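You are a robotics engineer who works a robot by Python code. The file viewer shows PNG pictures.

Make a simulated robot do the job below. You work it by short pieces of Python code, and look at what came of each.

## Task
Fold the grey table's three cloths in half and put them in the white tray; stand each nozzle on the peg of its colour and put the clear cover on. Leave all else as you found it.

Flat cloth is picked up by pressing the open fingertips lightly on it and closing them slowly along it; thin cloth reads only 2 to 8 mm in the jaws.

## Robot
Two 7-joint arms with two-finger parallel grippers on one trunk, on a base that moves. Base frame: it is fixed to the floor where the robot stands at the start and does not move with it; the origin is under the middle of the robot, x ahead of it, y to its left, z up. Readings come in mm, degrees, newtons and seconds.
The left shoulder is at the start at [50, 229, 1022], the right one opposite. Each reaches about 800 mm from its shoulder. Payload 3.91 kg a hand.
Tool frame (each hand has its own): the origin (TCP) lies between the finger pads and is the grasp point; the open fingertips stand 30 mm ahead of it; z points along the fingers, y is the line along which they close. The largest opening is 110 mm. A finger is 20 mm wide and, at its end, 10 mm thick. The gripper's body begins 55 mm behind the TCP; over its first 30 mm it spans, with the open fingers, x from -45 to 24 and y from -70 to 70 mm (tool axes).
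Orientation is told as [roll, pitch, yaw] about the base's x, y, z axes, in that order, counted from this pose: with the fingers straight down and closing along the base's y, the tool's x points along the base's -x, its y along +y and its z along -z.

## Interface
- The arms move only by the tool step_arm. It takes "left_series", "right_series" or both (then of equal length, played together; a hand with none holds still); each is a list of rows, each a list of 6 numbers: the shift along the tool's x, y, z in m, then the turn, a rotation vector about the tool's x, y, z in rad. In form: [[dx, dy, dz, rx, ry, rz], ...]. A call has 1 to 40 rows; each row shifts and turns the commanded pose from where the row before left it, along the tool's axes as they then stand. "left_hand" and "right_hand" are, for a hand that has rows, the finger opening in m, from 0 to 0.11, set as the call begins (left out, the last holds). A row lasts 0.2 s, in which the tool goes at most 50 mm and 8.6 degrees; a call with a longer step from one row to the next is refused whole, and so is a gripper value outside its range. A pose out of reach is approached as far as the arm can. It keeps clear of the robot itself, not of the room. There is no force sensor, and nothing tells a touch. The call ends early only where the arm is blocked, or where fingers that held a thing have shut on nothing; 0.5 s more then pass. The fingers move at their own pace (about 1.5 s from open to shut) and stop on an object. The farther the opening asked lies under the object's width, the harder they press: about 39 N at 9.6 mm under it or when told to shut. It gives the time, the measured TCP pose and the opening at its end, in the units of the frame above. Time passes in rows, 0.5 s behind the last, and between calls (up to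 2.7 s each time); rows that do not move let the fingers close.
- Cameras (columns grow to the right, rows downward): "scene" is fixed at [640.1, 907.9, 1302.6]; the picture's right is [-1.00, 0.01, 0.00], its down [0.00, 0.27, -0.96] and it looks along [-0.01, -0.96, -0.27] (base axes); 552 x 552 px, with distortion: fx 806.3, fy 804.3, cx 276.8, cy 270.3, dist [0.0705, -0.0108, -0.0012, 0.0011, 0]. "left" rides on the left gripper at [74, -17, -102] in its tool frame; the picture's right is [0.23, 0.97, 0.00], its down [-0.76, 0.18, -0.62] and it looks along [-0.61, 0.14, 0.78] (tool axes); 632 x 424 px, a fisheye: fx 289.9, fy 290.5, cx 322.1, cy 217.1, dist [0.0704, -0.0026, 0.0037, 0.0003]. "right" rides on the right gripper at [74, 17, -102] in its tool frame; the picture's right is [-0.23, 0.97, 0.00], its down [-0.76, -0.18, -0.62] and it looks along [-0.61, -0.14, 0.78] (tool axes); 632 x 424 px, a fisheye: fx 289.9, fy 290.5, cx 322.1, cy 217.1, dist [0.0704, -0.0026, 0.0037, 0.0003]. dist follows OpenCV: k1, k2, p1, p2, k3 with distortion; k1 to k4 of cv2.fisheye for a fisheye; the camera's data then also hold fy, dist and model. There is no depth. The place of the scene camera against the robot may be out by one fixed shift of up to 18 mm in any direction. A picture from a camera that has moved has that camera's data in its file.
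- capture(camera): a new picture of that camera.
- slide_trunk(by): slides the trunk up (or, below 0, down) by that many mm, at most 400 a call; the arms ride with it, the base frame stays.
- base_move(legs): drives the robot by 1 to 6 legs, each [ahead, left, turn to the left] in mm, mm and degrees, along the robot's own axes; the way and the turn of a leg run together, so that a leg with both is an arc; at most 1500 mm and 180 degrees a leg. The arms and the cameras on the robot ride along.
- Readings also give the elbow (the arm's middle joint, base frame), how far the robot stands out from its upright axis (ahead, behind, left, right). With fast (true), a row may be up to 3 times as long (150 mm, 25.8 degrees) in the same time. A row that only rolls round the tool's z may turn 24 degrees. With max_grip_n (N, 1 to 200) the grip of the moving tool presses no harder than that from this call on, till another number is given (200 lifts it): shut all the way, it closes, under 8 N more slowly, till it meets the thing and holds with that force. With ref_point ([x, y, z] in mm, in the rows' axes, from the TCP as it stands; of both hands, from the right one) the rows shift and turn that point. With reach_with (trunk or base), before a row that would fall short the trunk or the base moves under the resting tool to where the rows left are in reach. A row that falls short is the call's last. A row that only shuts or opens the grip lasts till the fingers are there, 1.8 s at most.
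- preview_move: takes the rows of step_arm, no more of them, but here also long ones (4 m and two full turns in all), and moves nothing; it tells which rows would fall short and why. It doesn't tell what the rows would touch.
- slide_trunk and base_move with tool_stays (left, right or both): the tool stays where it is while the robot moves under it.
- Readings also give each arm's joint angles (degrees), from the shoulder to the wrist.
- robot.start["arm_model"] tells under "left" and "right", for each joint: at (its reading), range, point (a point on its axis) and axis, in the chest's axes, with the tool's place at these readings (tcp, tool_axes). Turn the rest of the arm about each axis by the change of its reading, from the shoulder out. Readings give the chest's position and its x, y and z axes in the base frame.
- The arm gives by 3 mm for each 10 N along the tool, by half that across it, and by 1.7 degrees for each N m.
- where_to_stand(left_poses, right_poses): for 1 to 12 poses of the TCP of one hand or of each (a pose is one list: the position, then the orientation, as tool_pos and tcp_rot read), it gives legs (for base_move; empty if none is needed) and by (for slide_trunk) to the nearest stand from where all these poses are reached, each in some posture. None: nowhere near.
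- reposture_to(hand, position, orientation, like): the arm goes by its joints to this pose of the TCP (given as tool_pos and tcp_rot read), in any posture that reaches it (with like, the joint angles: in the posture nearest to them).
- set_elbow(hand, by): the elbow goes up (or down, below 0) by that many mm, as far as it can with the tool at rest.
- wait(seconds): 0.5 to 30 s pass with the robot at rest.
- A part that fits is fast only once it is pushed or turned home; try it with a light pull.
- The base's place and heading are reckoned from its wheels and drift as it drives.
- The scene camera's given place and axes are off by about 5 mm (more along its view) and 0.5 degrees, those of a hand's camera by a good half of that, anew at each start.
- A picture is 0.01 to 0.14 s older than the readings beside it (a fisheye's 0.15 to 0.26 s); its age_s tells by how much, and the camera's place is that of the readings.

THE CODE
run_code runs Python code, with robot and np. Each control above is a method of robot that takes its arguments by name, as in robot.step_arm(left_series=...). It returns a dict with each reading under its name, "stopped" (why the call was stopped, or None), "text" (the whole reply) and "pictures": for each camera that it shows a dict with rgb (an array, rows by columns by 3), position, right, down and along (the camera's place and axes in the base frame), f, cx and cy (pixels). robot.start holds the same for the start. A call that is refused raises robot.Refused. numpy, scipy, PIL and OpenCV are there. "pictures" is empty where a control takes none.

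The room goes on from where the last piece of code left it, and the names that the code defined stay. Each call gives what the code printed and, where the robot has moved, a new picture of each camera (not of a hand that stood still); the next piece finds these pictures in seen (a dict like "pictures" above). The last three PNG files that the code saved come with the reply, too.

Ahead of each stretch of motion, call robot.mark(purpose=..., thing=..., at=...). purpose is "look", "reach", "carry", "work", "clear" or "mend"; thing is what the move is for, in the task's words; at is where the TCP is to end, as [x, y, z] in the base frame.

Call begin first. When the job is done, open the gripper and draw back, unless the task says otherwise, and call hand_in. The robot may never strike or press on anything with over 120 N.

Request:
begin()

```text
The code runs in /workdir/runs/start0.
time_s: 0.0
left_tool_pos: [480.5, 36.7, 997.5]
left_tcp_rot: [0.3, 0.1, 0.1]
left_gripper_width: 109.9
left_joint angles: [113.7, 15.3, -94.0, 77.6, -68.2, 97.4, -117.0]
left_elbow: [328.9, 292.0, 1142.8]
right_tool_pos: [229.5, -543.8, 979.3]
right_tcp_rot: [-0.3, -0.2, 0.5]
right_gripper_width: 109.9
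right_joint angles: [118.2, 1.5, 81.5, 108.2, 61.3, 87.7, 68.2]
right_elbow: [320.9, -257.1, 1170.0]
trunk travel left (down, up): [-242.0, 261.0]
robot x, y, heading: [-5.8, -1.0, -0.2]
stands out: [520.0, 300.0, 350.0, 610.0]
chest position: [-0.0, -0.2, 1021.9]
chest axes: [[1.0, 0.0, 0.0], [0.0, 1.0, 0.0], [0.0, 0.0, 1.0]]
at 0 s; pictures: scene, right, left
```

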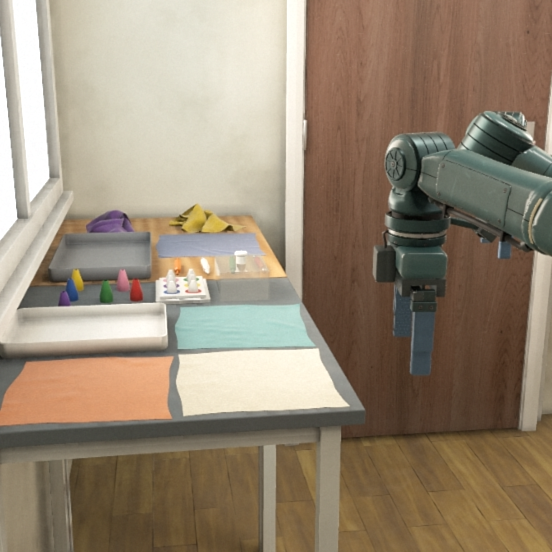

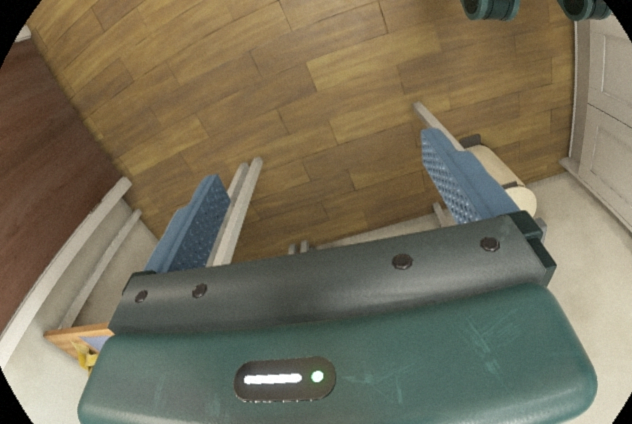

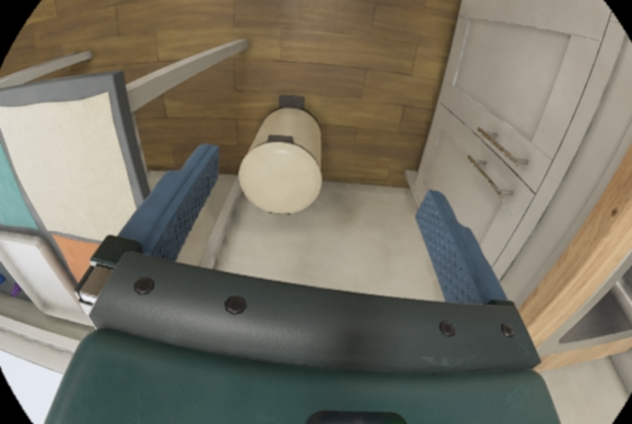

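```python
import numpy as np, cv2, os
from PIL import Image
s=robot.start
for k,v in s.items():
    if k not in('pictures',): print(k, v)
for c,p in s['pictures'].items():
    print(c,{k:v for k,v in p.items() if k!='rgb'})
print(os.listdir('.'))
im=s['pictures']['scene']['rgb']
Image.fromarray(im[190:450,0:380]).resize((1520,1040),Image.LANCZOS).save('a.png')
Image.fromarray(im[230:320,40:310]).resize((1620,540),Image.LANCZOS).save('b.png')
```

```text
stopped None
text time_s: 0.0
left_tool_pos: [480.5, 36.7, 997.5]
left_tcp_rot: [0.3, 0.1, 0.1]
left_gripper_width: 109.9
left_joint angles: [113.7, 15.3, -94.0, 77.6, -68.2, 97.4, -117.0]
left_elbow: [328.9, 292.0, 1142.8]
right_tool_pos: [229.5, -543.8, 979.3]
right_tcp_rot: [-0.3, -0.2, 0.5]
right_gripper_width: 109.9
right_joint angles: [118.2, 1.5, 81.5, 108.2, 61.3, 87.7, 68.2]
right_elbow: [320.9, -257.1, 1170.0]
trunk travel left (down, up): [-242.0, 261.0]
robot x, y, heading: [-5.8, -1.0, -0.2]
stands out: [520.0, 300.0, 350.0, 610.0]
chest position: [-0.0, -0.2, 1021.9]
chest axes: [[1.0, 0.0, 0.0], [0.0, 1.0, 0.0], [0.0, 0.0, 1.0]]
time_s 0.0
left_tool_pos [480.5, 36.7, 997.5]
left_tcp_rot [0.3, 0.1, 0.1]
left_gripper_width 109.9
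left_joint angles [113.7, 15.3, -94.0, 77.6, -68.2, 97.4, -117.0]
left_elbow [328.9, 292.0, 1142.8]
right_tool_pos [229.5, -543.8, 979.3]
right_tcp_rot [-0.3, -0.2, 0.5]
right_gripper_width 109.9
right_joint angles [118.2, 1.5, 81.5, 108.2, 61.3, 87.7, 68.2]
right_elbow [320.9, -257.1, 1170.0]
trunk travel left (down, up) [-242.0, 261.0]
robot x, y, heading [-5.8, -1.0, -0.2]
stands out [520.0, 300.0, 350.0, 610.0]
chest position [-0.0, -0.2, 1021.9]
chest axes [[1.0, 0.0, 0.0], [0.0, 1.0, 0.0], [0.0, 0.0, 1.0]]
arm_model {'left': {'at': [113.7, 15.3, -94.01, 77.64, -68.15, 97.4, -116.97], 'range': [[-66.0, 170.0], [-23.0, 147.0], [-147.0, 147.0], [2.0, 144.0], [-164.0, 164.0], [-115.0, 115.0], [-172.0, 172.0]], 'point': [[50.0, 164.6, 0.0], [50.0, 229.0, 0.0], [132.1, 253.5, 36.1], [329.2, 291.6, 121.0], [388.7, 216.1, 140.3], [480.9, 35.9, 165.6], [480.8, 36.1, 110.6]], 'axis': [[0.0, -1.0, 0.0], [-0.4019, 0.0, 0.9157], [-0.8832, -0.2639, -0.3877], [0.384, 0.0674, -0.9209], [-0.4521, 0.8834, -0.1238], [0.8902, 0.4556, 0.0005], [0.0019, -0.0047, 1.0]], 'slides': [False, False, False, False, False, False, False], 'tcp': [480.5, 36.7, -24.4], 'tool_axes': [[-1.0, -0.0023, 0.0019], [-0.0023, 1.0, 0.0047], [-0.0019, 0.0047, -1.0]]}, 'right': {'at': [118.16, 1.48, 81.54, 108.23, 61.27, 87.71, 68.21], 'range': [[-66.0, 170.0], [-23.0, 147.0], [-147.0, 147.0], [2.0, 144.0], [-164.0, 164.0], [-115.0, 115.0], [-172.0, 172.0]], 'point': [[50.0, -164.6, 0.0], [50.0, -229.0, 0.0], [132.0, -231.4, 43.9], [321.4, -256.8, 148.6], [302.7, -352.9, 154.8], [228.6, -542.8, 147.5], [228.8, -543.1, 92.5]], 'axis': [[0.0, -1.0, 0.0], [0.4719, 0.0, -0.8817], [0.8814, -0.0259, 0.4717], [0.4634, -0.147, -0.8739], [-0.3631, -0.931, -0.036], [0.9316, -0.3635, 0.0052], [0.0034, -0.0056, -1.0]], 'slides':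 [False, False, False, False, False, False, False], 'tcp': [229.2, -543.9, -42.5], 'tool_axes': [[-1.0, -0.0082, -0.0033], [-0.0082, 1.0, -0.0056], [0.0034, -0.0056, -1.0]]}}
scene {'position': array([ 640.1,  907.9, 1302.6]), 'right': array([-1.    ,  0.0058,  0.    ]), 'down': array([ 0.0015,  0.2661, -0.9639]), 'along': array([-0.0056, -0.9639, -0.2661]), 'f': 806.3, 'cx': 276.8, 'cy': 270.3, 'fy': 804.3, 'dist': array([ 0.0705, -0.0108, -0.0012,  0.0011,  0.    ]), 'model': 'radial', 'age_s': 0.107}
right {'position': array([ 154.6, -527.2, 1081.7]), 'right': array([ 0.2188,  0.9758, -0.0047]), 'down': array([ 0.761 , -0.1677,  0.6266]), 'along': array([ 0.6107, -0.1408, -0.7792]), 'f': 289.9, 'cx': 322.1, 'cy': 217.1, 'fy': 290.5, 'dist': array([ 0.0704, -0.0026,  0.0037,  0.0003]), 'model': 'fisheye', 'age_s': 0.195}
left {'position': array([ 406.4,   18.6, 1099. ]), 'right': array([-0.23  ,  0.9731,  0.0049]), 'down': array([0.7622, 0.177 , 0.6226]), 'along': array([ 0.605 ,  0.147 , -0.7825]), 'f': 289.9, 'cx': 322.1, 'cy': 217.1, 'fy': 290.5, 'dist': array([ 0.0704, -0.0026,  0.0037,  0.0003]), 'model': 'fisheye', 'age_s': 0.206}
['now.json', '.link', '.new', '.mark', '.shown', 'printed.txt', 'pics']
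at 0 s; pictures: a.png, b.png
```

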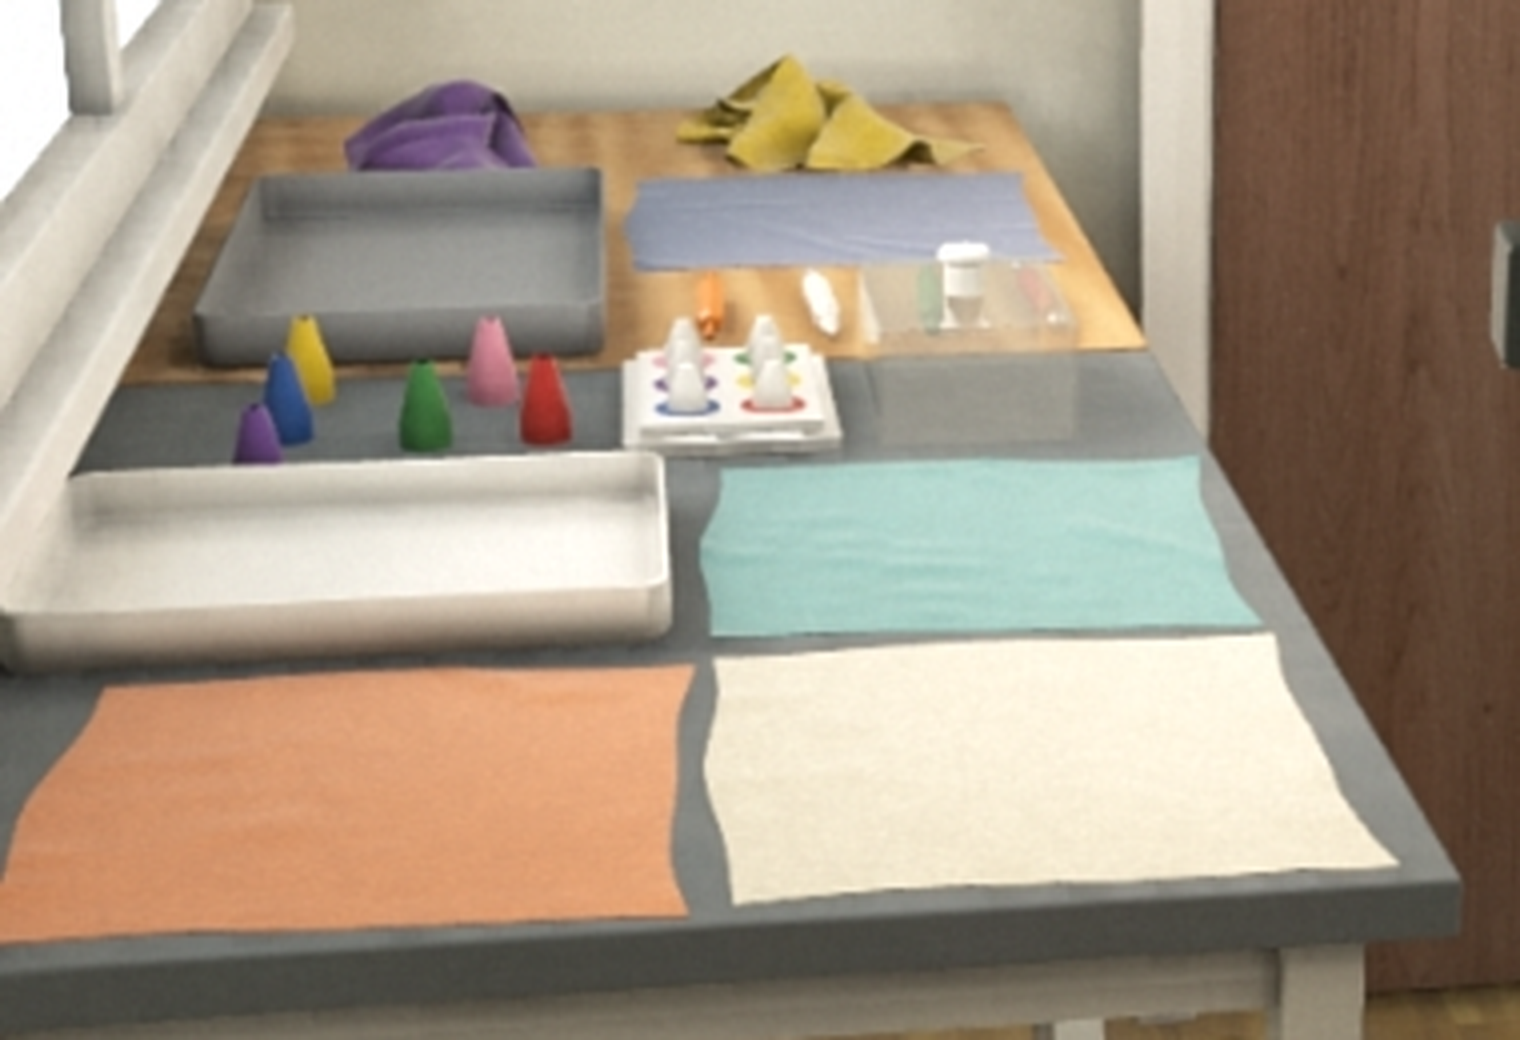

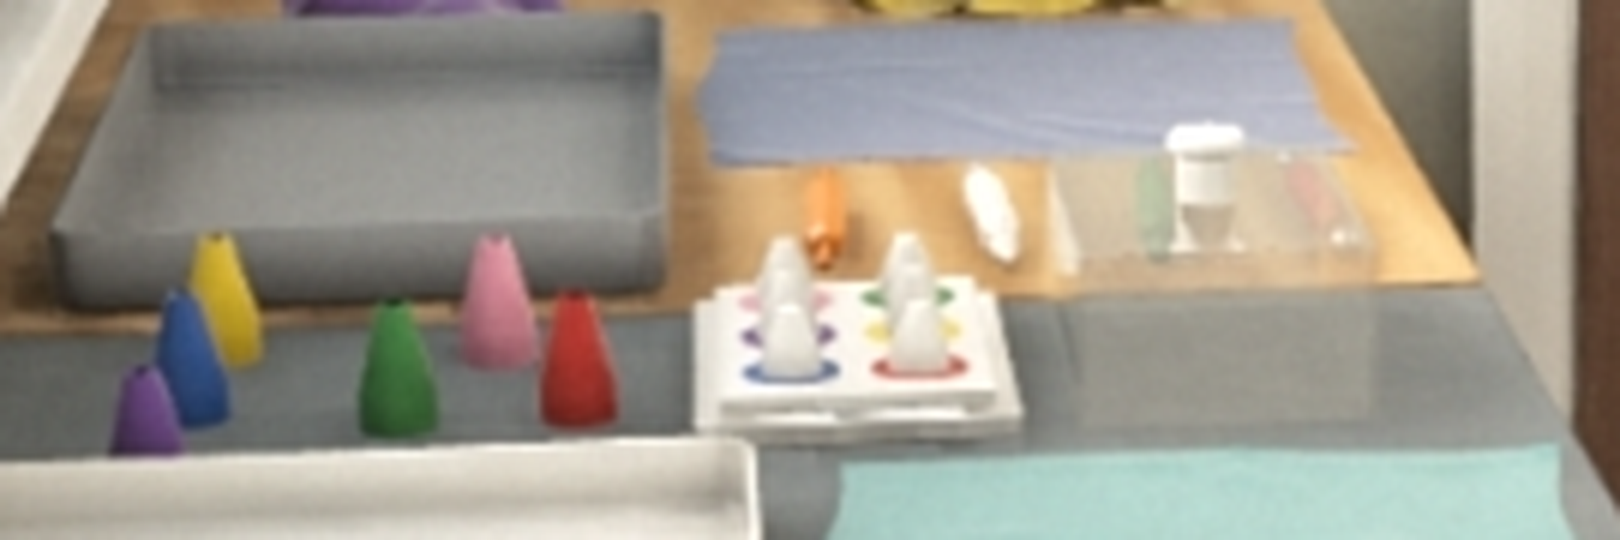

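```python
from scipy.spatial.transform import Rotation as Rot
def ray(p,u,v):
    K=np.array([[p['f'],0,p['cx']],[0,p['fy'],p['cy']],[0,0,1.]])
    pt=np.array([[[u,v]]],float)
    if p['model']=='fisheye':
        xd=(u-p['cx'])/p['f']; yd=(v-p['cy'])/p['fy']; rd=np.hypot(xd,yd); th=rd; k=p['dist']
        for _ in range(20):
            f=th*(1+k[0]*th**2+k[1]*th**4+k[2]*th**6+k[3]*th**8)-rd
            th-=f/(1+3*k[0]*th**2+5*k[1]*th**4+7*k[2]*th**6+9*k[3]*th**8)
        c=np.array([np.sin(th)*xd/max(rd,1e-9),np.sin(th)*yd/max(rd,1e-9),np.cos(th)])
    else:
        n=cv2.undistortPoints(pt,K,np.array(p['dist']))[0,0]; c=np.array([n[0],n[1],1.])
    d=c[0]*np.array(p['right'])+c[1]*np.array(p['down'])+c[2]*np.array(p['along'])
    return np.array(p['position'],float),d/np.linalg.norm(d)
def proj(p,X):
    X=np.atleast_2d(np.array(X,float))-p['position']
    x=X@p['right'];y=X@p['down'];z=X@p['along'];k=p['dist']
    if p['model']=='fisheye':
        r=np.hypot(x,y);th=np.arctan2(r,z);td=th*(1+k[0]*th**2+k[1]*th**4+k[2]*th**6+k[3]*th**8)
        xd=td*x/np.maximum(r,1e-9);yd=td*y/np.maximum(r,1e-9)
    else:
        a=x/z;b=y/z;r2=a*a+b*b;f=1+k[0]*r2+k[1]*r2**2+k[4]*r2**3
        xd=a*f+2*k[2]*a*b+k[3]*(r2+2*a*a);yd=b*f+k[2]*(r2+2*b*b)+2*k[3]*a*b
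    return np.stack([p['cx']+p['f']*xd,p['cy']+p['fy']*yd],-1)
def onz(p,u,v,z):
    o,d=ray(p,u,v);return o+d*(z-o[2])/d[2]
def tri(obs):
    A=np.zeros((3,3));b=np.zeros(3);rs=[]
    for p,u,v in obs:
        o,d=ray(p,u,v);M=np.eye(3)-np.outer(d,d);A+=M;b+=M@o;rs.append((o,M))
    X=np.linalg.solve(A,b)
    return X,[round(float(np.linalg.norm(M@(X-o))),1) for o,M in rs]
def crop(p,box,sc,name,grid=True):
    im=p['rgb'] if isinstance(p,dict) else p
    x0,y0,x1,y1=box
    a=cv2.resize(np.ascontiguousarray(im[y0:y1,x0:x1]),None,fx=sc,fy=sc,interpolation=cv2.INTER_CUBIC)
    if grid:
        st=10 if sc>=5 else 20 if sc>=3 else 50
        for x in range((x0//st+1)*st,x1,st):
            X=int((x-x0+.5)*sc);cv2.line(a,(X,0),(X,8),(255,0,0),1);cv2.putText(a,str(x),(X-12,20),0,.4,(255,0,0),1)
        for y in range((y0//st+1)*st,y1,st):
            Y=int((y-y0+.5)*sc);cv2.line(a,(0,Y),(8,Y),(255,0,0),1);cv2.putText(a,str(y),(10,Y+4),0,.4,(255,0,0),1)
    Image.fromarray(a).save(name)
np.set_printoptions(precision=1,suppress=True)
S0=s['pictures']['scene'];L0=s['pictures']['left'];R0=s['pictures']['right']
crop(L0,(0,50,200,330),5,'a.png')
print(tri([(S0,365,410),(L0,123,72)]))
print(tri([(S0,349,405.5),(L0,109,93)]))
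print(tri([(S0,318,348.5),(L0,1,106)]))
```

```text
(array([ 499.3, -200.4,  777.5]), [2.9, 2.9])
(array([ 524.2, -221.6,  777. ]), [0.6, 0.6])
(array([ 556.9, -440. ,  782.7]), [3.2, 3.2])
at 0 s; pictures: a.png
```

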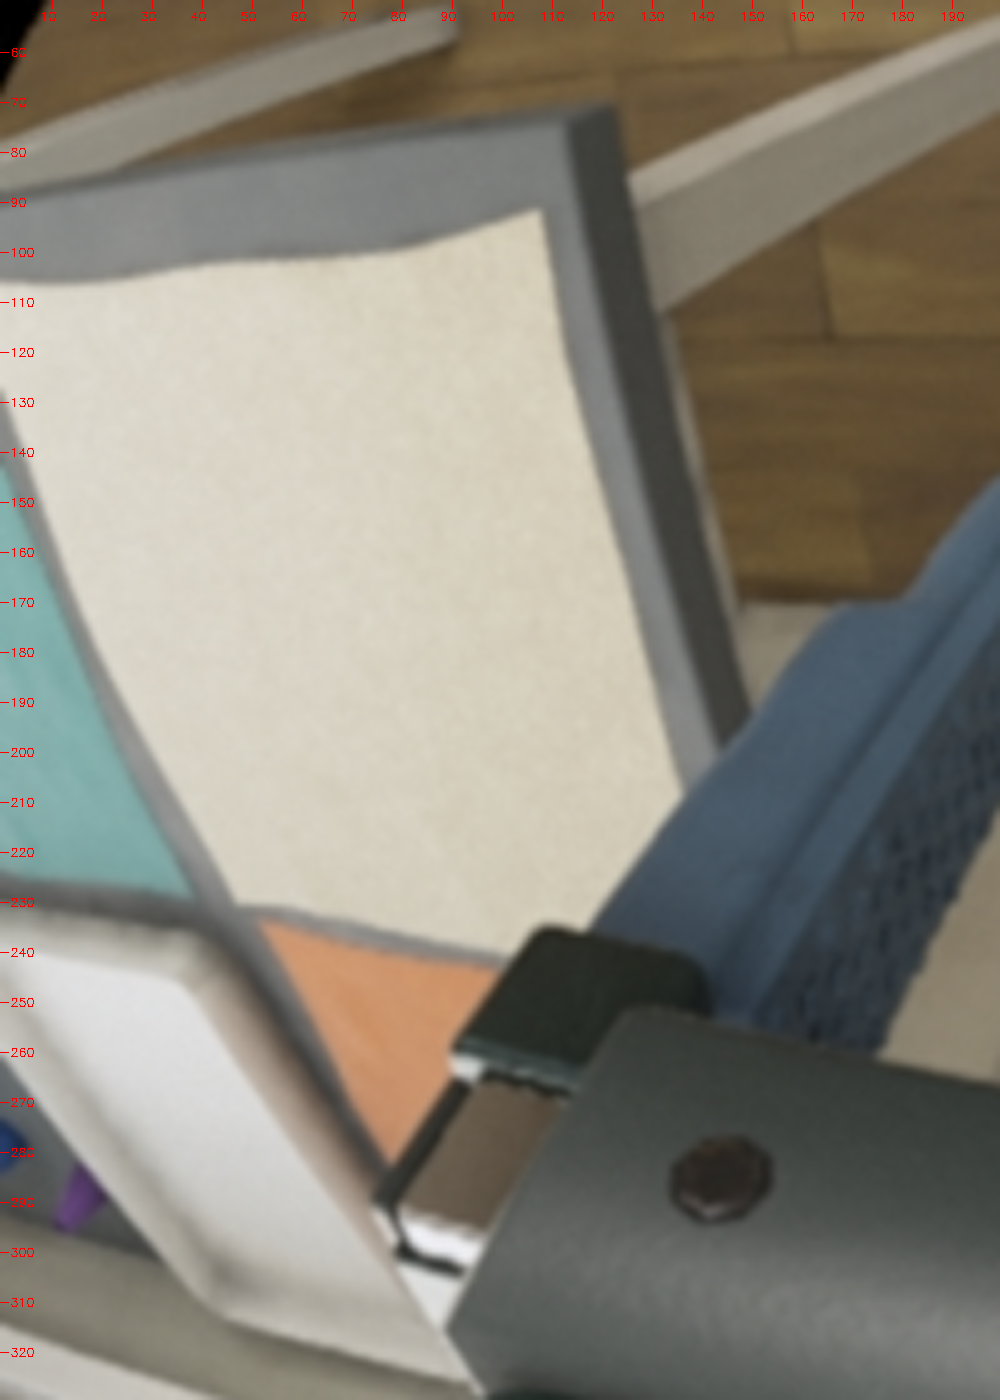

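```python
print(tri([(S0,365,409.7),(L0,113,74)]))
print(tri([(S0,349.3,405.2),(L0,108,91)]))
print(tri([(S0,178,354.5),(L0,46,231)]))
print(tri([(S0,173.5,356),(L0,51,233.5)]))
print(tri([(S0,63,290.5),(L0,12,294.5)]))
def topview(p,z,x0,x1,y0,y1,sc,name=None,st=50):
    # picture: up = +x, left = +y
    xs=np.arange(x1,x0,-1/sc);ys=np.arange(y1,y0,-1/sc)
    Y,X=np.meshgrid(ys,xs)
    uv=proj(p,np.stack([X.ravel(),Y.ravel(),np.full(X.size,z)],-1)).astype(np.float32)
    a=cv2.remap(np.ascontiguousarray(p['rgb']),uv[:,0].reshape(X.shape),uv[:,1].reshape(X.shape),cv2.INTER_CUBIC)
    raw=a.copy()
    if name:
        for x in range(int(np.ceil(x0/st))*st,int(x1),st):
            r=int((x1-x)*sc);cv2.putText(a,str(x),(2,r+4),0,.4,(255,0,0),1)
            for y in range(int(np.ceil(y0/st))*st,int(y1),st):
                c=int((y1-y)*sc);cv2.drawMarker(a,(c,r),(255,0,0),cv2.MARKER_CROSS,5,1)
        for y in range(int(np.ceil(y0/st))*st,int(y1),st):
            c=int((y1-y)*sc);cv2.putText(a,str(y),(c-18,12),0,.4,(255,0,0),1)
        Image.fromarray(a).save(name)
    return raw
topview(S0,778,400,1200,-1500,-150,1.1,'a.png')
topview(L0,778,400,1200,-900,-150,1.1,'b.png');
```

```text
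(array([ 500.6, -216.3,  772.7]), [0.8, 0.8])
(array([ 522.9, -224.4,  775.7]), [0.2, 0.2])
(array([ 808.8, -438. ,  777.4]), [1.9, 1.9])
(array([ 815.2, -429. ,  776.7]), [0.5, 0.5])
(array([1066.2, -673.1,  821.1]), [2.8, 2.8])
at 0 s; pictures: a.png, b.png
```

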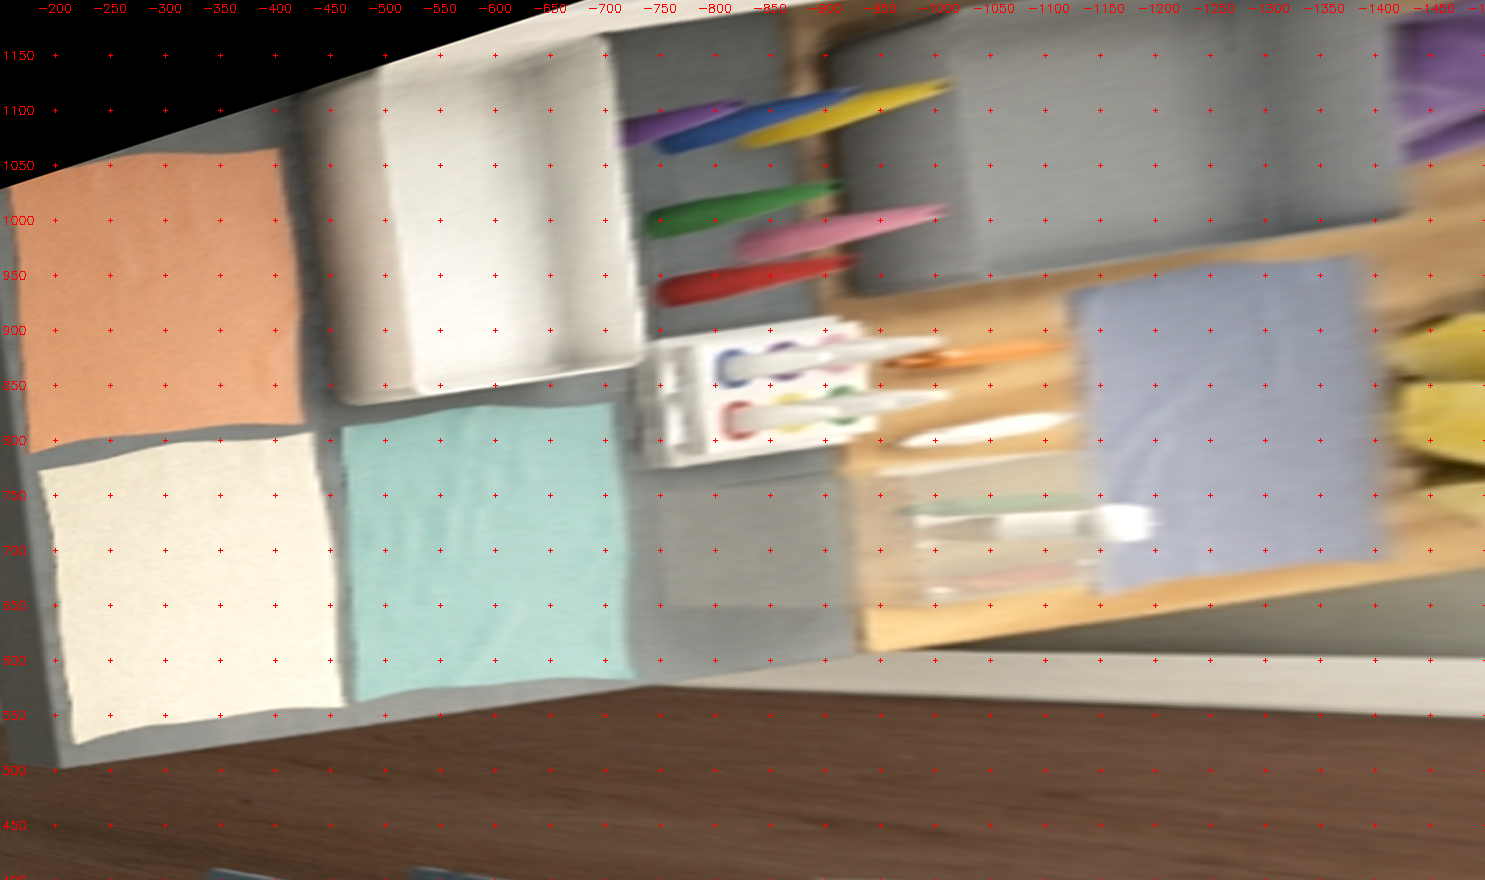

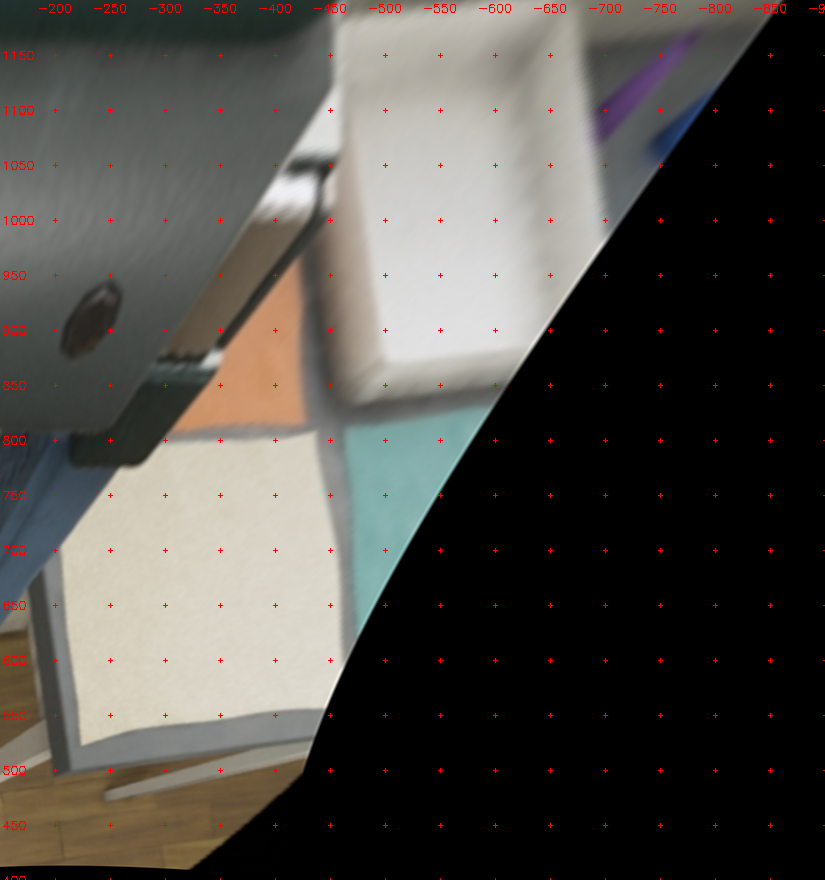

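```python
topview(R0,0,-200,1400,-1800,600,0.6,'a.png',st=100)
topview(L0,0,-200,1600,-1200,1200,0.6,'b.png',st=100)
crop(R0,(400,0,632,120),6,'c.png')
print(onz(R0,490,15,50),onz(R0,585,15,50))
print(onz(R0,258,160,0),onz(R0,243,166,0),onz(R0,417,104,0))
print(onz(L0,246,45,0),onz(L0,90,55,0))
import inspect
print([m for m in dir(robot) if not m.startswith('_')])
for P in ([900,-229,810],[800,-229,810],[700,-229,810],[650,-229,810]):
  for pit in (0,-20,-40):
    r=robot.where_to_stand(right_poses=[P+[0,pit,0]]);print(P,pit,r['text'])
```

```text
[226.6  37.4  50. ] [223.2 469.8  50. ]
[ 642.8 -919.5    0. ] [ 654.1 -993.7    0. ] [ 537.8 -244.7    0. ]
[ 557.1 -218.5    0. ] [ 651.6 -887.6    0. ]
['Refused', 'start']
[900, -229, 810] 0 legs: [[375.0, 75.0, 0.0]]
by: 0.0
[900, -229, 810] -20 legs: [[300.0, 0.0, 0.0]]
by: 0.0
[900, -229, 810] -40 legs: [[300.0, 0.0, 0.0]]
by: 0.0
[800, -229, 810] 0 legs: [[300.0, 0.0, 0.0]]
by: 0.0
[800, -229, 810] -20 legs: [[225.0, 0.0, 0.0]]
by: 0.0
[800, -229, 810] -40 legs: [[150.0, 0.0, 0.0]]
by: 0.0
[700, -229, 810] 0 legs: [[225.0, 0.0, 0.0]]
by: 0.0
[700, -229, 810] -20 legs: [[150.0, 0.0, 0.0]]
by: 0.0
[700, -229, 810] -40 legs: [[75.0, 0.0, 0.0]]
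by: 0.0
[650, -229, 810] 0 legs: [[150.0, 0.0, 0.0]]
by: 0.0
[650, -229, 810] -20 legs: [[75.0, 0.0, 0.0]]
by: 0.0
[650, -229, 810] -40 legs: []
by: 0.0
at 0 s; pictures: scene, a.png, b.png, c.png
```

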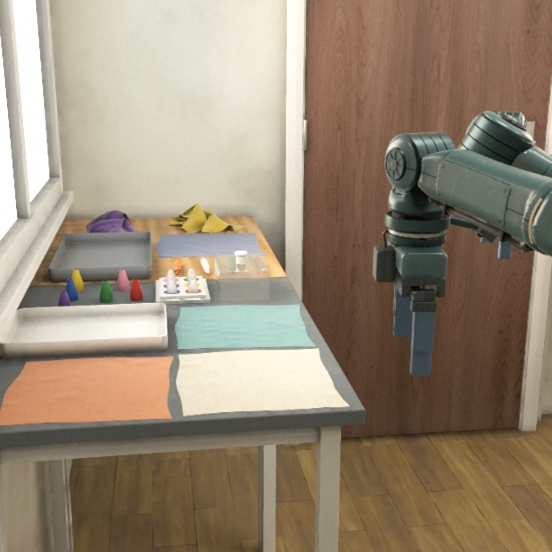

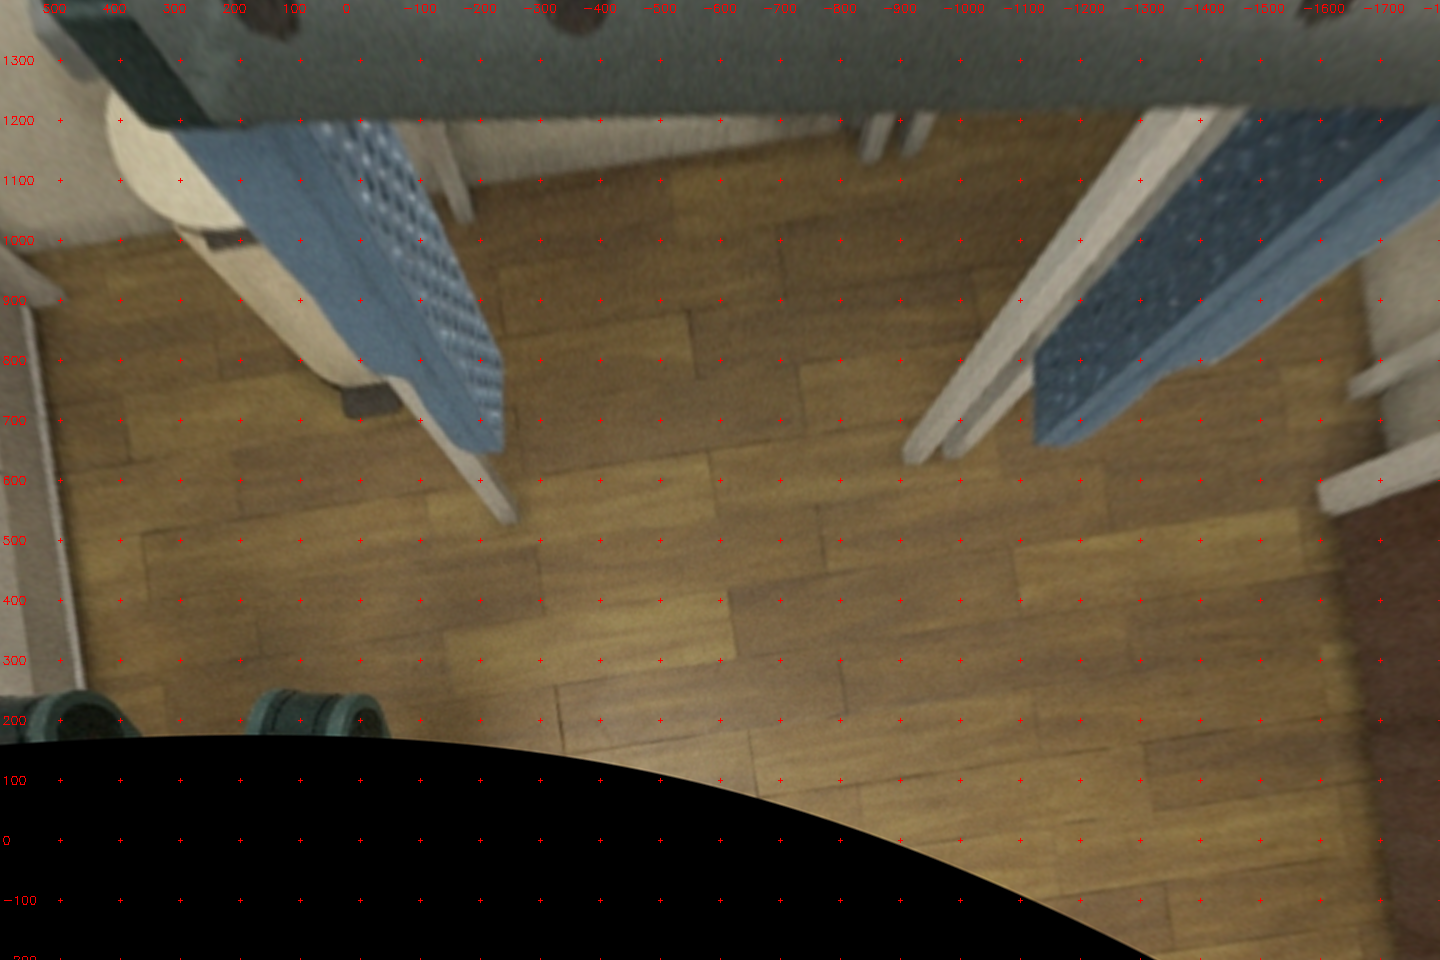

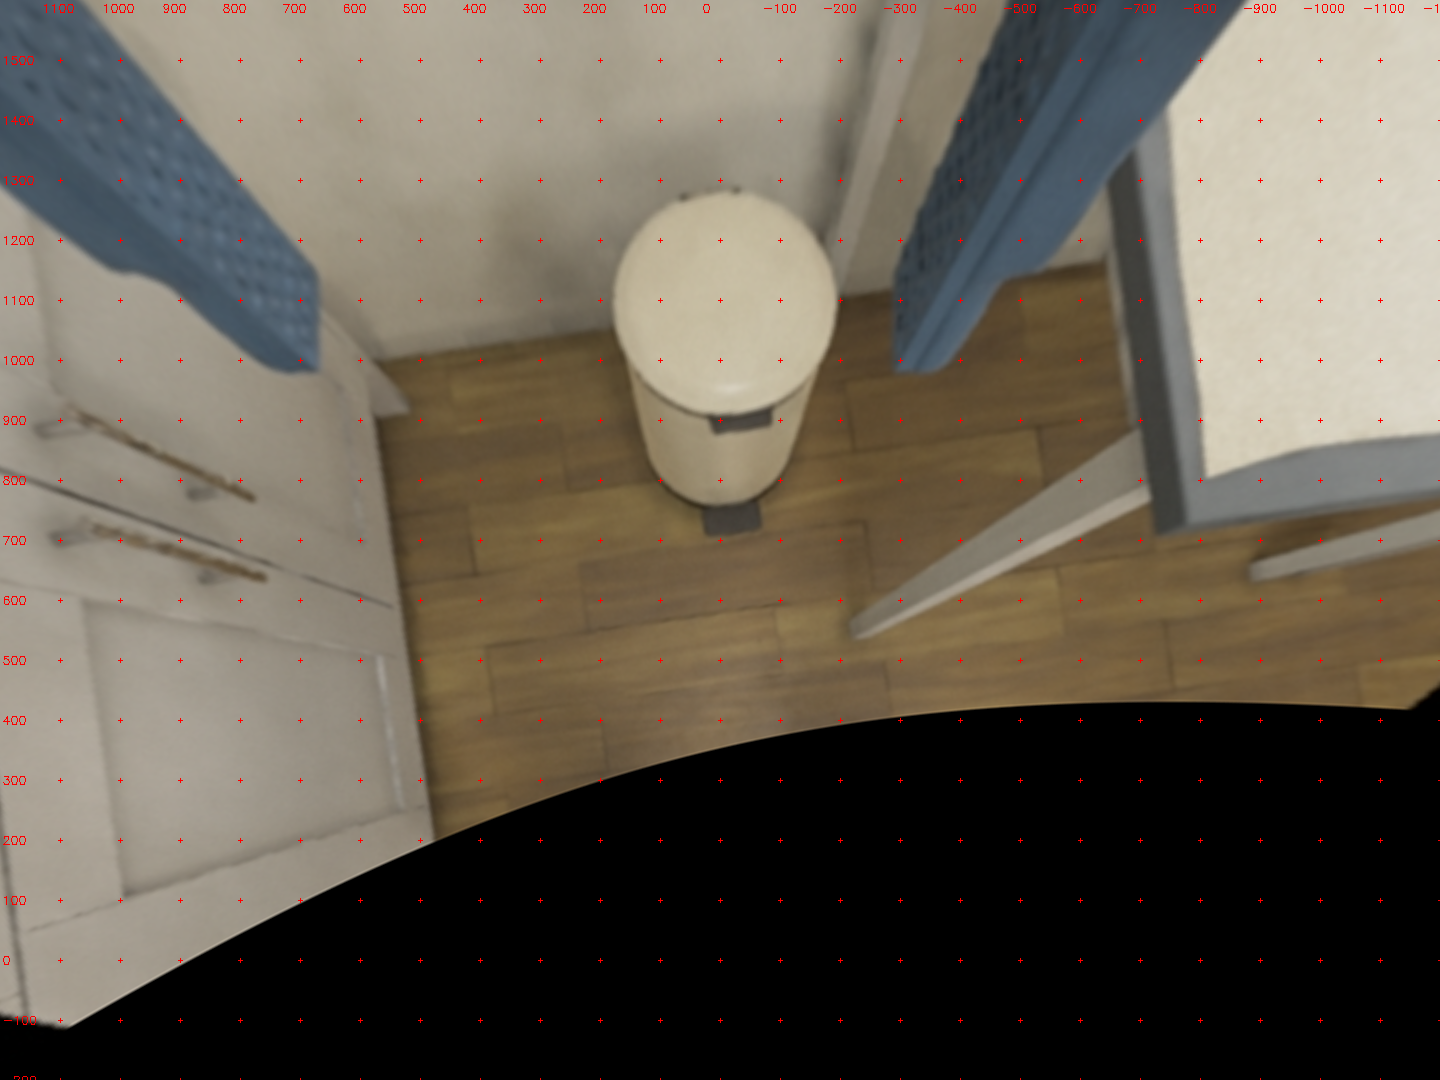

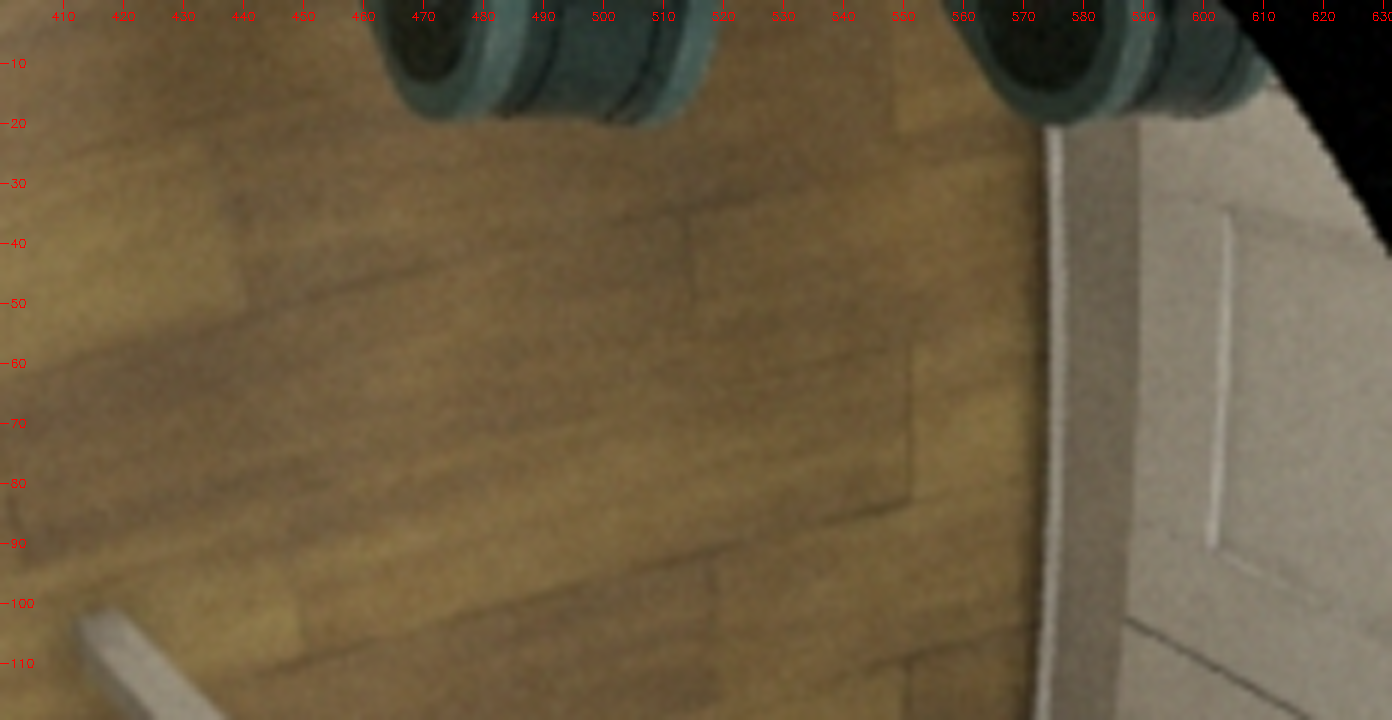

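```python
ZT=776.
a=onz(S0,365,409.7,ZT);b=onz(S0,286.5,277.3,ZT);c=onz(S0,0,433.5,ZT)
print(a,b,c,np.degrees(np.arctan2(b[0]-a[0],a[1]-b[1])),np.degrees(np.arctan2(c[1]-a[1],c[0]-a[0])))
TH=np.radians(8.0);O=np.array([501.,-211.,0])
RT=Rot.from_euler('z',TH).as_matrix()
def T2B(p): return np.array(p,float)@RT.T+O
def B2T(p): return (np.array(p,float)-O)@RT
for z in (805,815,825):
    print(z,[B2T(onz(S0,u,v,z)) for u,v in [(166.5,336),(165,303.5),(18,309),(0,343)]],[B2T(onz(L0,u,v,z)) for u,v in [(40,236),(45,314)]])
print('bottom',B2T(onz(S0,167,348,ZT)),B2T(onz(S0,3,358,ZT)))
cl={'cream':[(349.3,405.2),(318.5,348.5),(178,354.5),(183,416)],'teal':[(315,346),(299.5,304),(180.5,307),(177.5,349)],'orange':[(172,418),(173.5,356),(26,362),(-4,425)]}
for k,v in cl.items(): print(k,[B2T(onz(S0,a,b,ZT+1))[:2] for a,b in v])
crop(S0,(0,150,120,370),6,'a.png')
AM=s['arm_model']
def fk(h,q,full=False):
    m=AM[h];R=np.eye(3);t=np.zeros(3);pts=[];axs=[]
    for i in range(7):
        p=np.array(m['point'][i]);w=np.array(m['axis'][i]);w=w/np.linalg.norm(w)
        pts.append(R@p+t);axs.append(R@w)
        Ri=Rot.from_rotvec(w*np.radians(q[i]-m['at'][i])).as_matrix()
        t=R@(p-Ri@p)+t;R=R@Ri
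    P=R@np.array(m['tcp'])+t;Rt=R@np.array(m['tool_axes']).T
    return (P,Rt,np.array(pts),np.array(axs)) if full else (P,Rt)
for h in('left','right'):
    for q4 in (2,20,40):
        q=list(AM[h]['at']);q[3]=q4;P,R_,pts,_=fk(h,q,True);print(h,q4,np.linalg.norm(pts[5]-pts[1]),np.linalg.norm(P-pts[5]))
```

```text
[ 500.9 -208.3  776. ] [ 606.3 -936.7  776. ] [1023.5 -136.5  776. ] 8.232322184908167 7.822527322688856
805 [array([ 291.5, -285.4,  805. ]), array([ 291.8, -477.9,  805. ]), array([ 576.8, -484.5,  805. ]), array([ 577. , -293.2,  805. ])] [array([ 262.1, -254.7,  805. ]), array([ 584.1, -477.1,  805. ])]
815 [array([ 291.6, -257.8,  815. ]), array([ 291.8, -446.4,  815. ]), array([ 571.1, -452.9,  815. ]), array([ 571.3, -265.4,  815. ])] [array([ 251.1, -237.9,  815. ]), array([ 562.2, -452.7,  815. ])]
825 [array([ 291.6, -230.2,  825. ]), array([ 291.9, -414.9,  825. ]), array([ 565.4, -421.3,  825. ]), array([ 565.7, -237.6,  825. ])] [array([ 240.1, -221. ,  825. ]), array([ 540.2, -428.3,  825. ])]
bottom [ 291.4 -301.5  776. ] [ 574.9 -295.6  776. ]
cream [array([ 20.5, -14. ]), array([  20.2, -256.4]), array([ 272.6, -263.6]), array([272.1, -13.1])]
teal [array([  24. , -269.8]), array([   8.9, -521. ]), array([ 259.8, -537. ]), array([ 272.8, -291. ])]
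orange [array([288.3,  -8.8]), array([ 280.7, -257.5]), array([ 532.3, -267.6]), array([537.8, -25.2])]
left 2 610.5983782988079 190.00210525149453
left 20 607.6778929945733 190.00210525149458
left 40 586.9041514779146 190.00210525149453
right 2 610.643310060344 190.00413153402752
right 20 607.7107309464541 190.0041315340274
right 40 586.9225779475139 190.00413153402747
at 0 s; pictures: a.png
```

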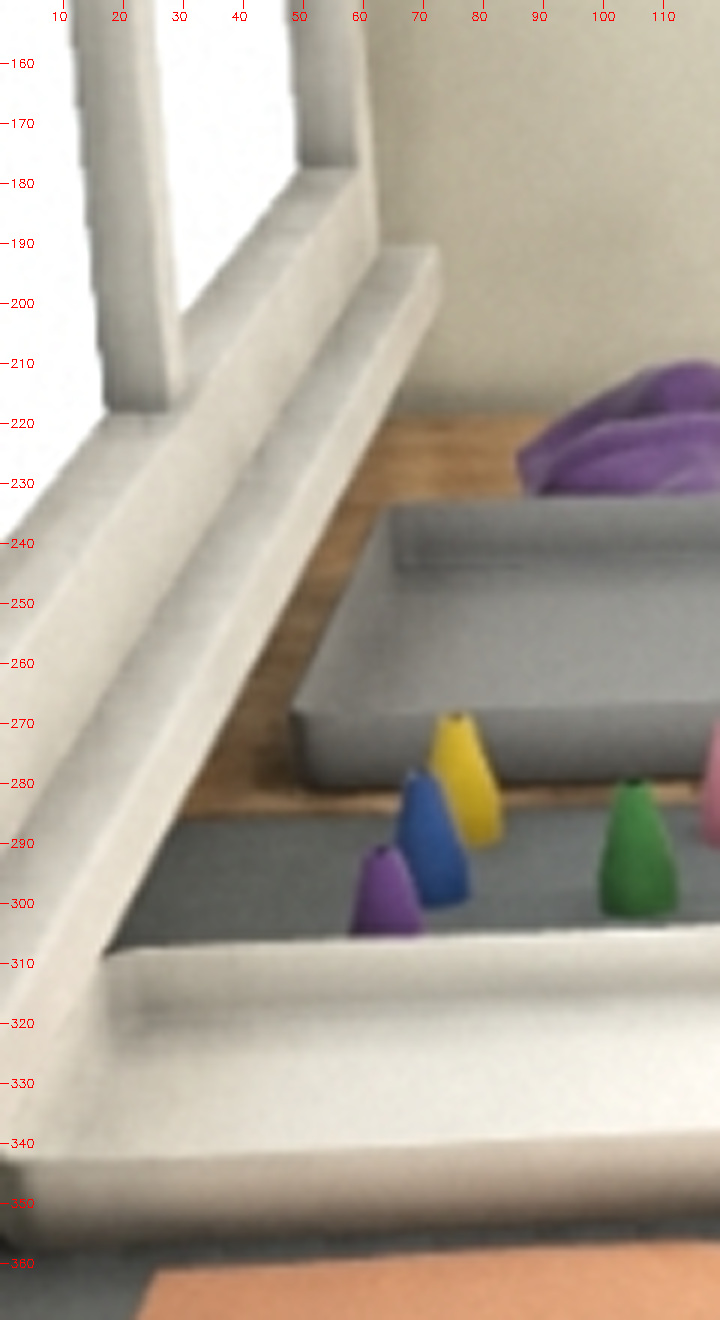

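```python
last=s
def upd(r,show=True):
    global last
    last=r
    if show:
        print('t',r['time_s'],'stopped',r['stopped'],'base',r['robot x, y, heading'],'chest',r['chest position'])
        for h in('left','right'):
            print(' ',h,'T',B2T(r[h+'_tool_pos']),'rot',r[h+'_tcp_rot'],'w',r[h+'_gripper_width'],'q',r[h+'_joint angles'],'elb',B2T(r[h+'_elbow']))
    return r
def leg_to(u,v,psi):
    x,y,hd=last['robot x, y, heading'];P=T2B([u,v,0])
    d=Rot.from_euler('z',-hd,degrees=True).apply([P[0]-x,P[1]-y,0])[:2]
    th=np.radians(psi+np.degrees(TH)-hd)
    V=np.eye(2) if abs(th)<1e-4 else np.array([[np.sin(th),-(1-np.cos(th))],[1-np.cos(th),np.sin(th)]])/th
    a=np.linalg.solve(V,d);return [float(a[0]),float(a[1]),float(np.degrees(th))]
lg=leg_to(-340,-380,25);print(lg)
robot.mark(purpose='reach',thing='cream cloth',at=T2B([79,-144,997]).tolist())
r=upd(robot.base_move(legs=[lg]));print(r['text'])
```

```text
[35.51930823994542, -680.2791255050282, 33.2]
t 6.4 stopped None base [226.2, -626.9, 34.2] chest [225.3, -630.3, 1021.9]
  left T [  84.2 -132.6  997.6] rot [0.3, 0.1, 34.2] w 109.9 q [113.7, 15.3, -94.0, 77.6, -68.2, 97.4, -117.0] elb [-163.4   29.8 1142.9]
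  right T [ 113.7 -764.6  979.6] rot [-0.3, -0.2, 34.5] w 109.9 q [118.2, 1.5, 81.5, 108.2, 61.3, 87.7, 68.2] elb [  70.8 -466.5 1169.8]
time_s: 6.4
left_tool_pos: [602.8, -330.6, 997.6]
left_tcp_rot: [0.3, 0.1, 34.2]
left_gripper_width: 109.9
left_joint angles: [113.7, 15.3, -94.0, 77.6, -68.2, 97.4, -117.0]
left_elbow: [335.0, -204.2, 1142.9]
right_tool_pos: [720.0, -952.3, 979.6]
right_tcp_rot: [-0.3, -0.2, 34.5]
right_gripper_width: 109.9
right_joint angles: [118.2, 1.5, 81.5, 108.2, 61.3, 87.7, 68.2]
right_elbow: [636.0, -663.1, 1169.8]
trunk travel left (down, up): [-242.0, 261.0]
robot x, y, heading: [226.2, -626.9, 34.2]
stands out: [520.0, 300.0, 350.0, 610.0]
chest position: [225.3, -630.3, 1021.9]
chest axes: [[0.8284, 0.5602, 0.0001], [-0.5602, 0.8284, -0.0002], [-0.0002, 0.0001, 1.0]]
at 6 s; pictures: scene, right, left
```

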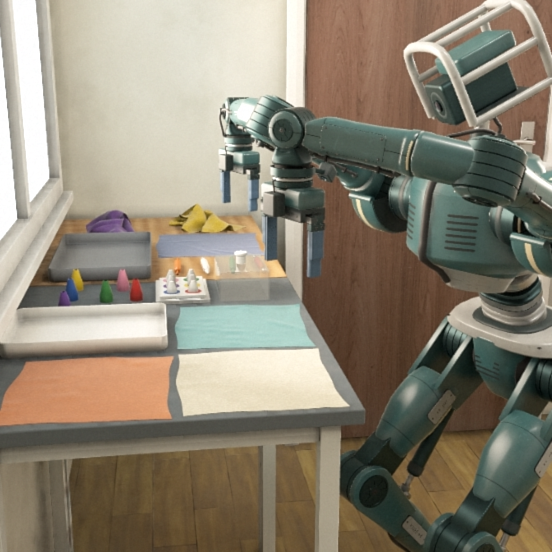

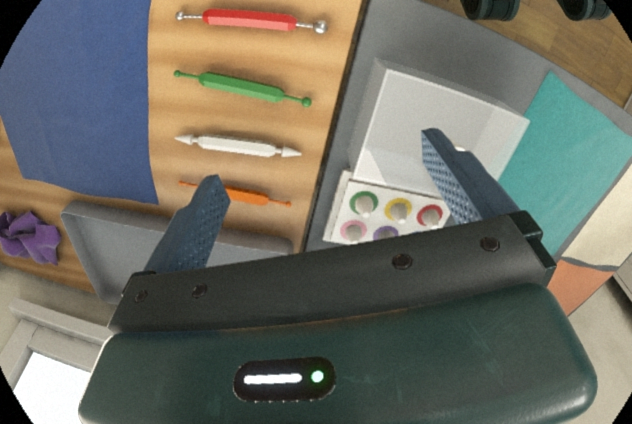

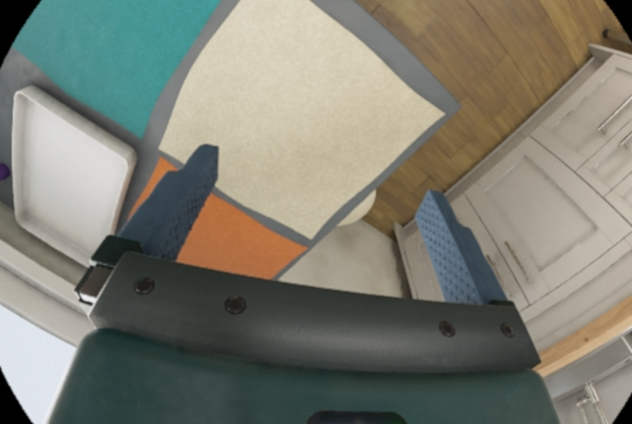

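```python
P1=dict(seen);S1,L1,R1=P1['scene'],P1['left'],P1['right']
crop(S1,(300,150,552,552),3,'a.png')
def robframe():
    return np.array(last['chest position'])*[1,1,0],np.array(last['chest axes']).T
c0,Rr=robframe()
for (u,v) in [(448,318),(440,330),(425,352),(408,378),(392,405),(372,440),(342,465),(342,490),(406,230),(412,265)]:
    o,d=ray(S1,u,v);o2=(o-c0)@Rr;d2=d@Rr;out=[]
    for lat in (-50,-120,-190):
        X=o+d*(lat-o2[1])/d2[1];out.append((((X-c0)@Rr)[[0,2]],B2T(X)[0].round()))
    print(u,v,out)
def tv(p,z,u0,u1,v0,v1,sc,name=None,st=50):
    q=dict(p);q['position']=B2T(p['position'])
    for k in('right','down','along'): q[k]=np.array(p[k])@RT
    return topview(q,z,u0,u1,v0,v1,sc,name,st)
tv(L1,ZT,-50,650,-600,50,1.6,'b.png');tv(R1,ZT,-50,650,-1000,-200,1.6,'c.png');
```

```text
448 318 [(array([ 35.5, 770.4]), np.float64(-278.0)), (array([-39.5, 736.3]), np.float64(-314.0)), (array([-114.5,  702.2]), np.float64(-351.0))]
440 330 [(array([ 56.6, 748.7]), np.float64(-259.0)), (array([-17.1, 713.2]), np.float64(-294.0)), (array([-90.8, 677.7]), np.float64(-330.0))]
425 352 [(array([ 95.7, 709.5]), np.float64(-224.0)), (array([ 24.6, 671.5]), np.float64(-257.0)), (array([-46.6, 633.4]), np.float64(-290.0))]
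408 378 [(array([139.5, 663.4]), np.float64(-184.0)), (array([ 71.2, 622.4]), np.float64(-215.0)), (array([  2.8, 581.4]), np.float64(-245.0))]
392 405 [(array([179.9, 615.1]), np.float64(-148.0)), (array([114.2, 571. ]), np.float64(-176.0)), (array([ 48.4, 527. ]), np.float64(-204.0))]
372 440 [(array([229.8, 552.9]), np.float64(-103.0)), (array([167.3, 504.9]), np.float64(-128.0)), (array([104.7, 456.8]), np.float64(-154.0))]
342 465 [(array([304.9, 521.5]), np.float64(-36.0)), (array([247.1, 471.4]), np.float64(-57.0)), (array([189.4, 421.3]), np.float64(-78.0))]
342 490 [(array([303.6, 467.1]), np.float64(-37.0)), (array([245.7, 413.6]), np.float64(-58.0)), (array([187.9, 360. ]), np.float64(-79.0))]
406 230 [(array([162.4, 970.3]), np.float64(-164.0)), (array([ 95.6, 948.9]), np.float64(-193.0)), (array([ 28.7, 927.6]), np.float64(-222.0))]
412 265 [(array([142.6, 898.7]), np.float64(-181.0)), (array([ 74.5, 872.8]), np.float64(-212.0)), (array([  6.3, 846.9]), np.float64(-242.0))]
at 6 s; pictures: a.png, b.png, c.png
```

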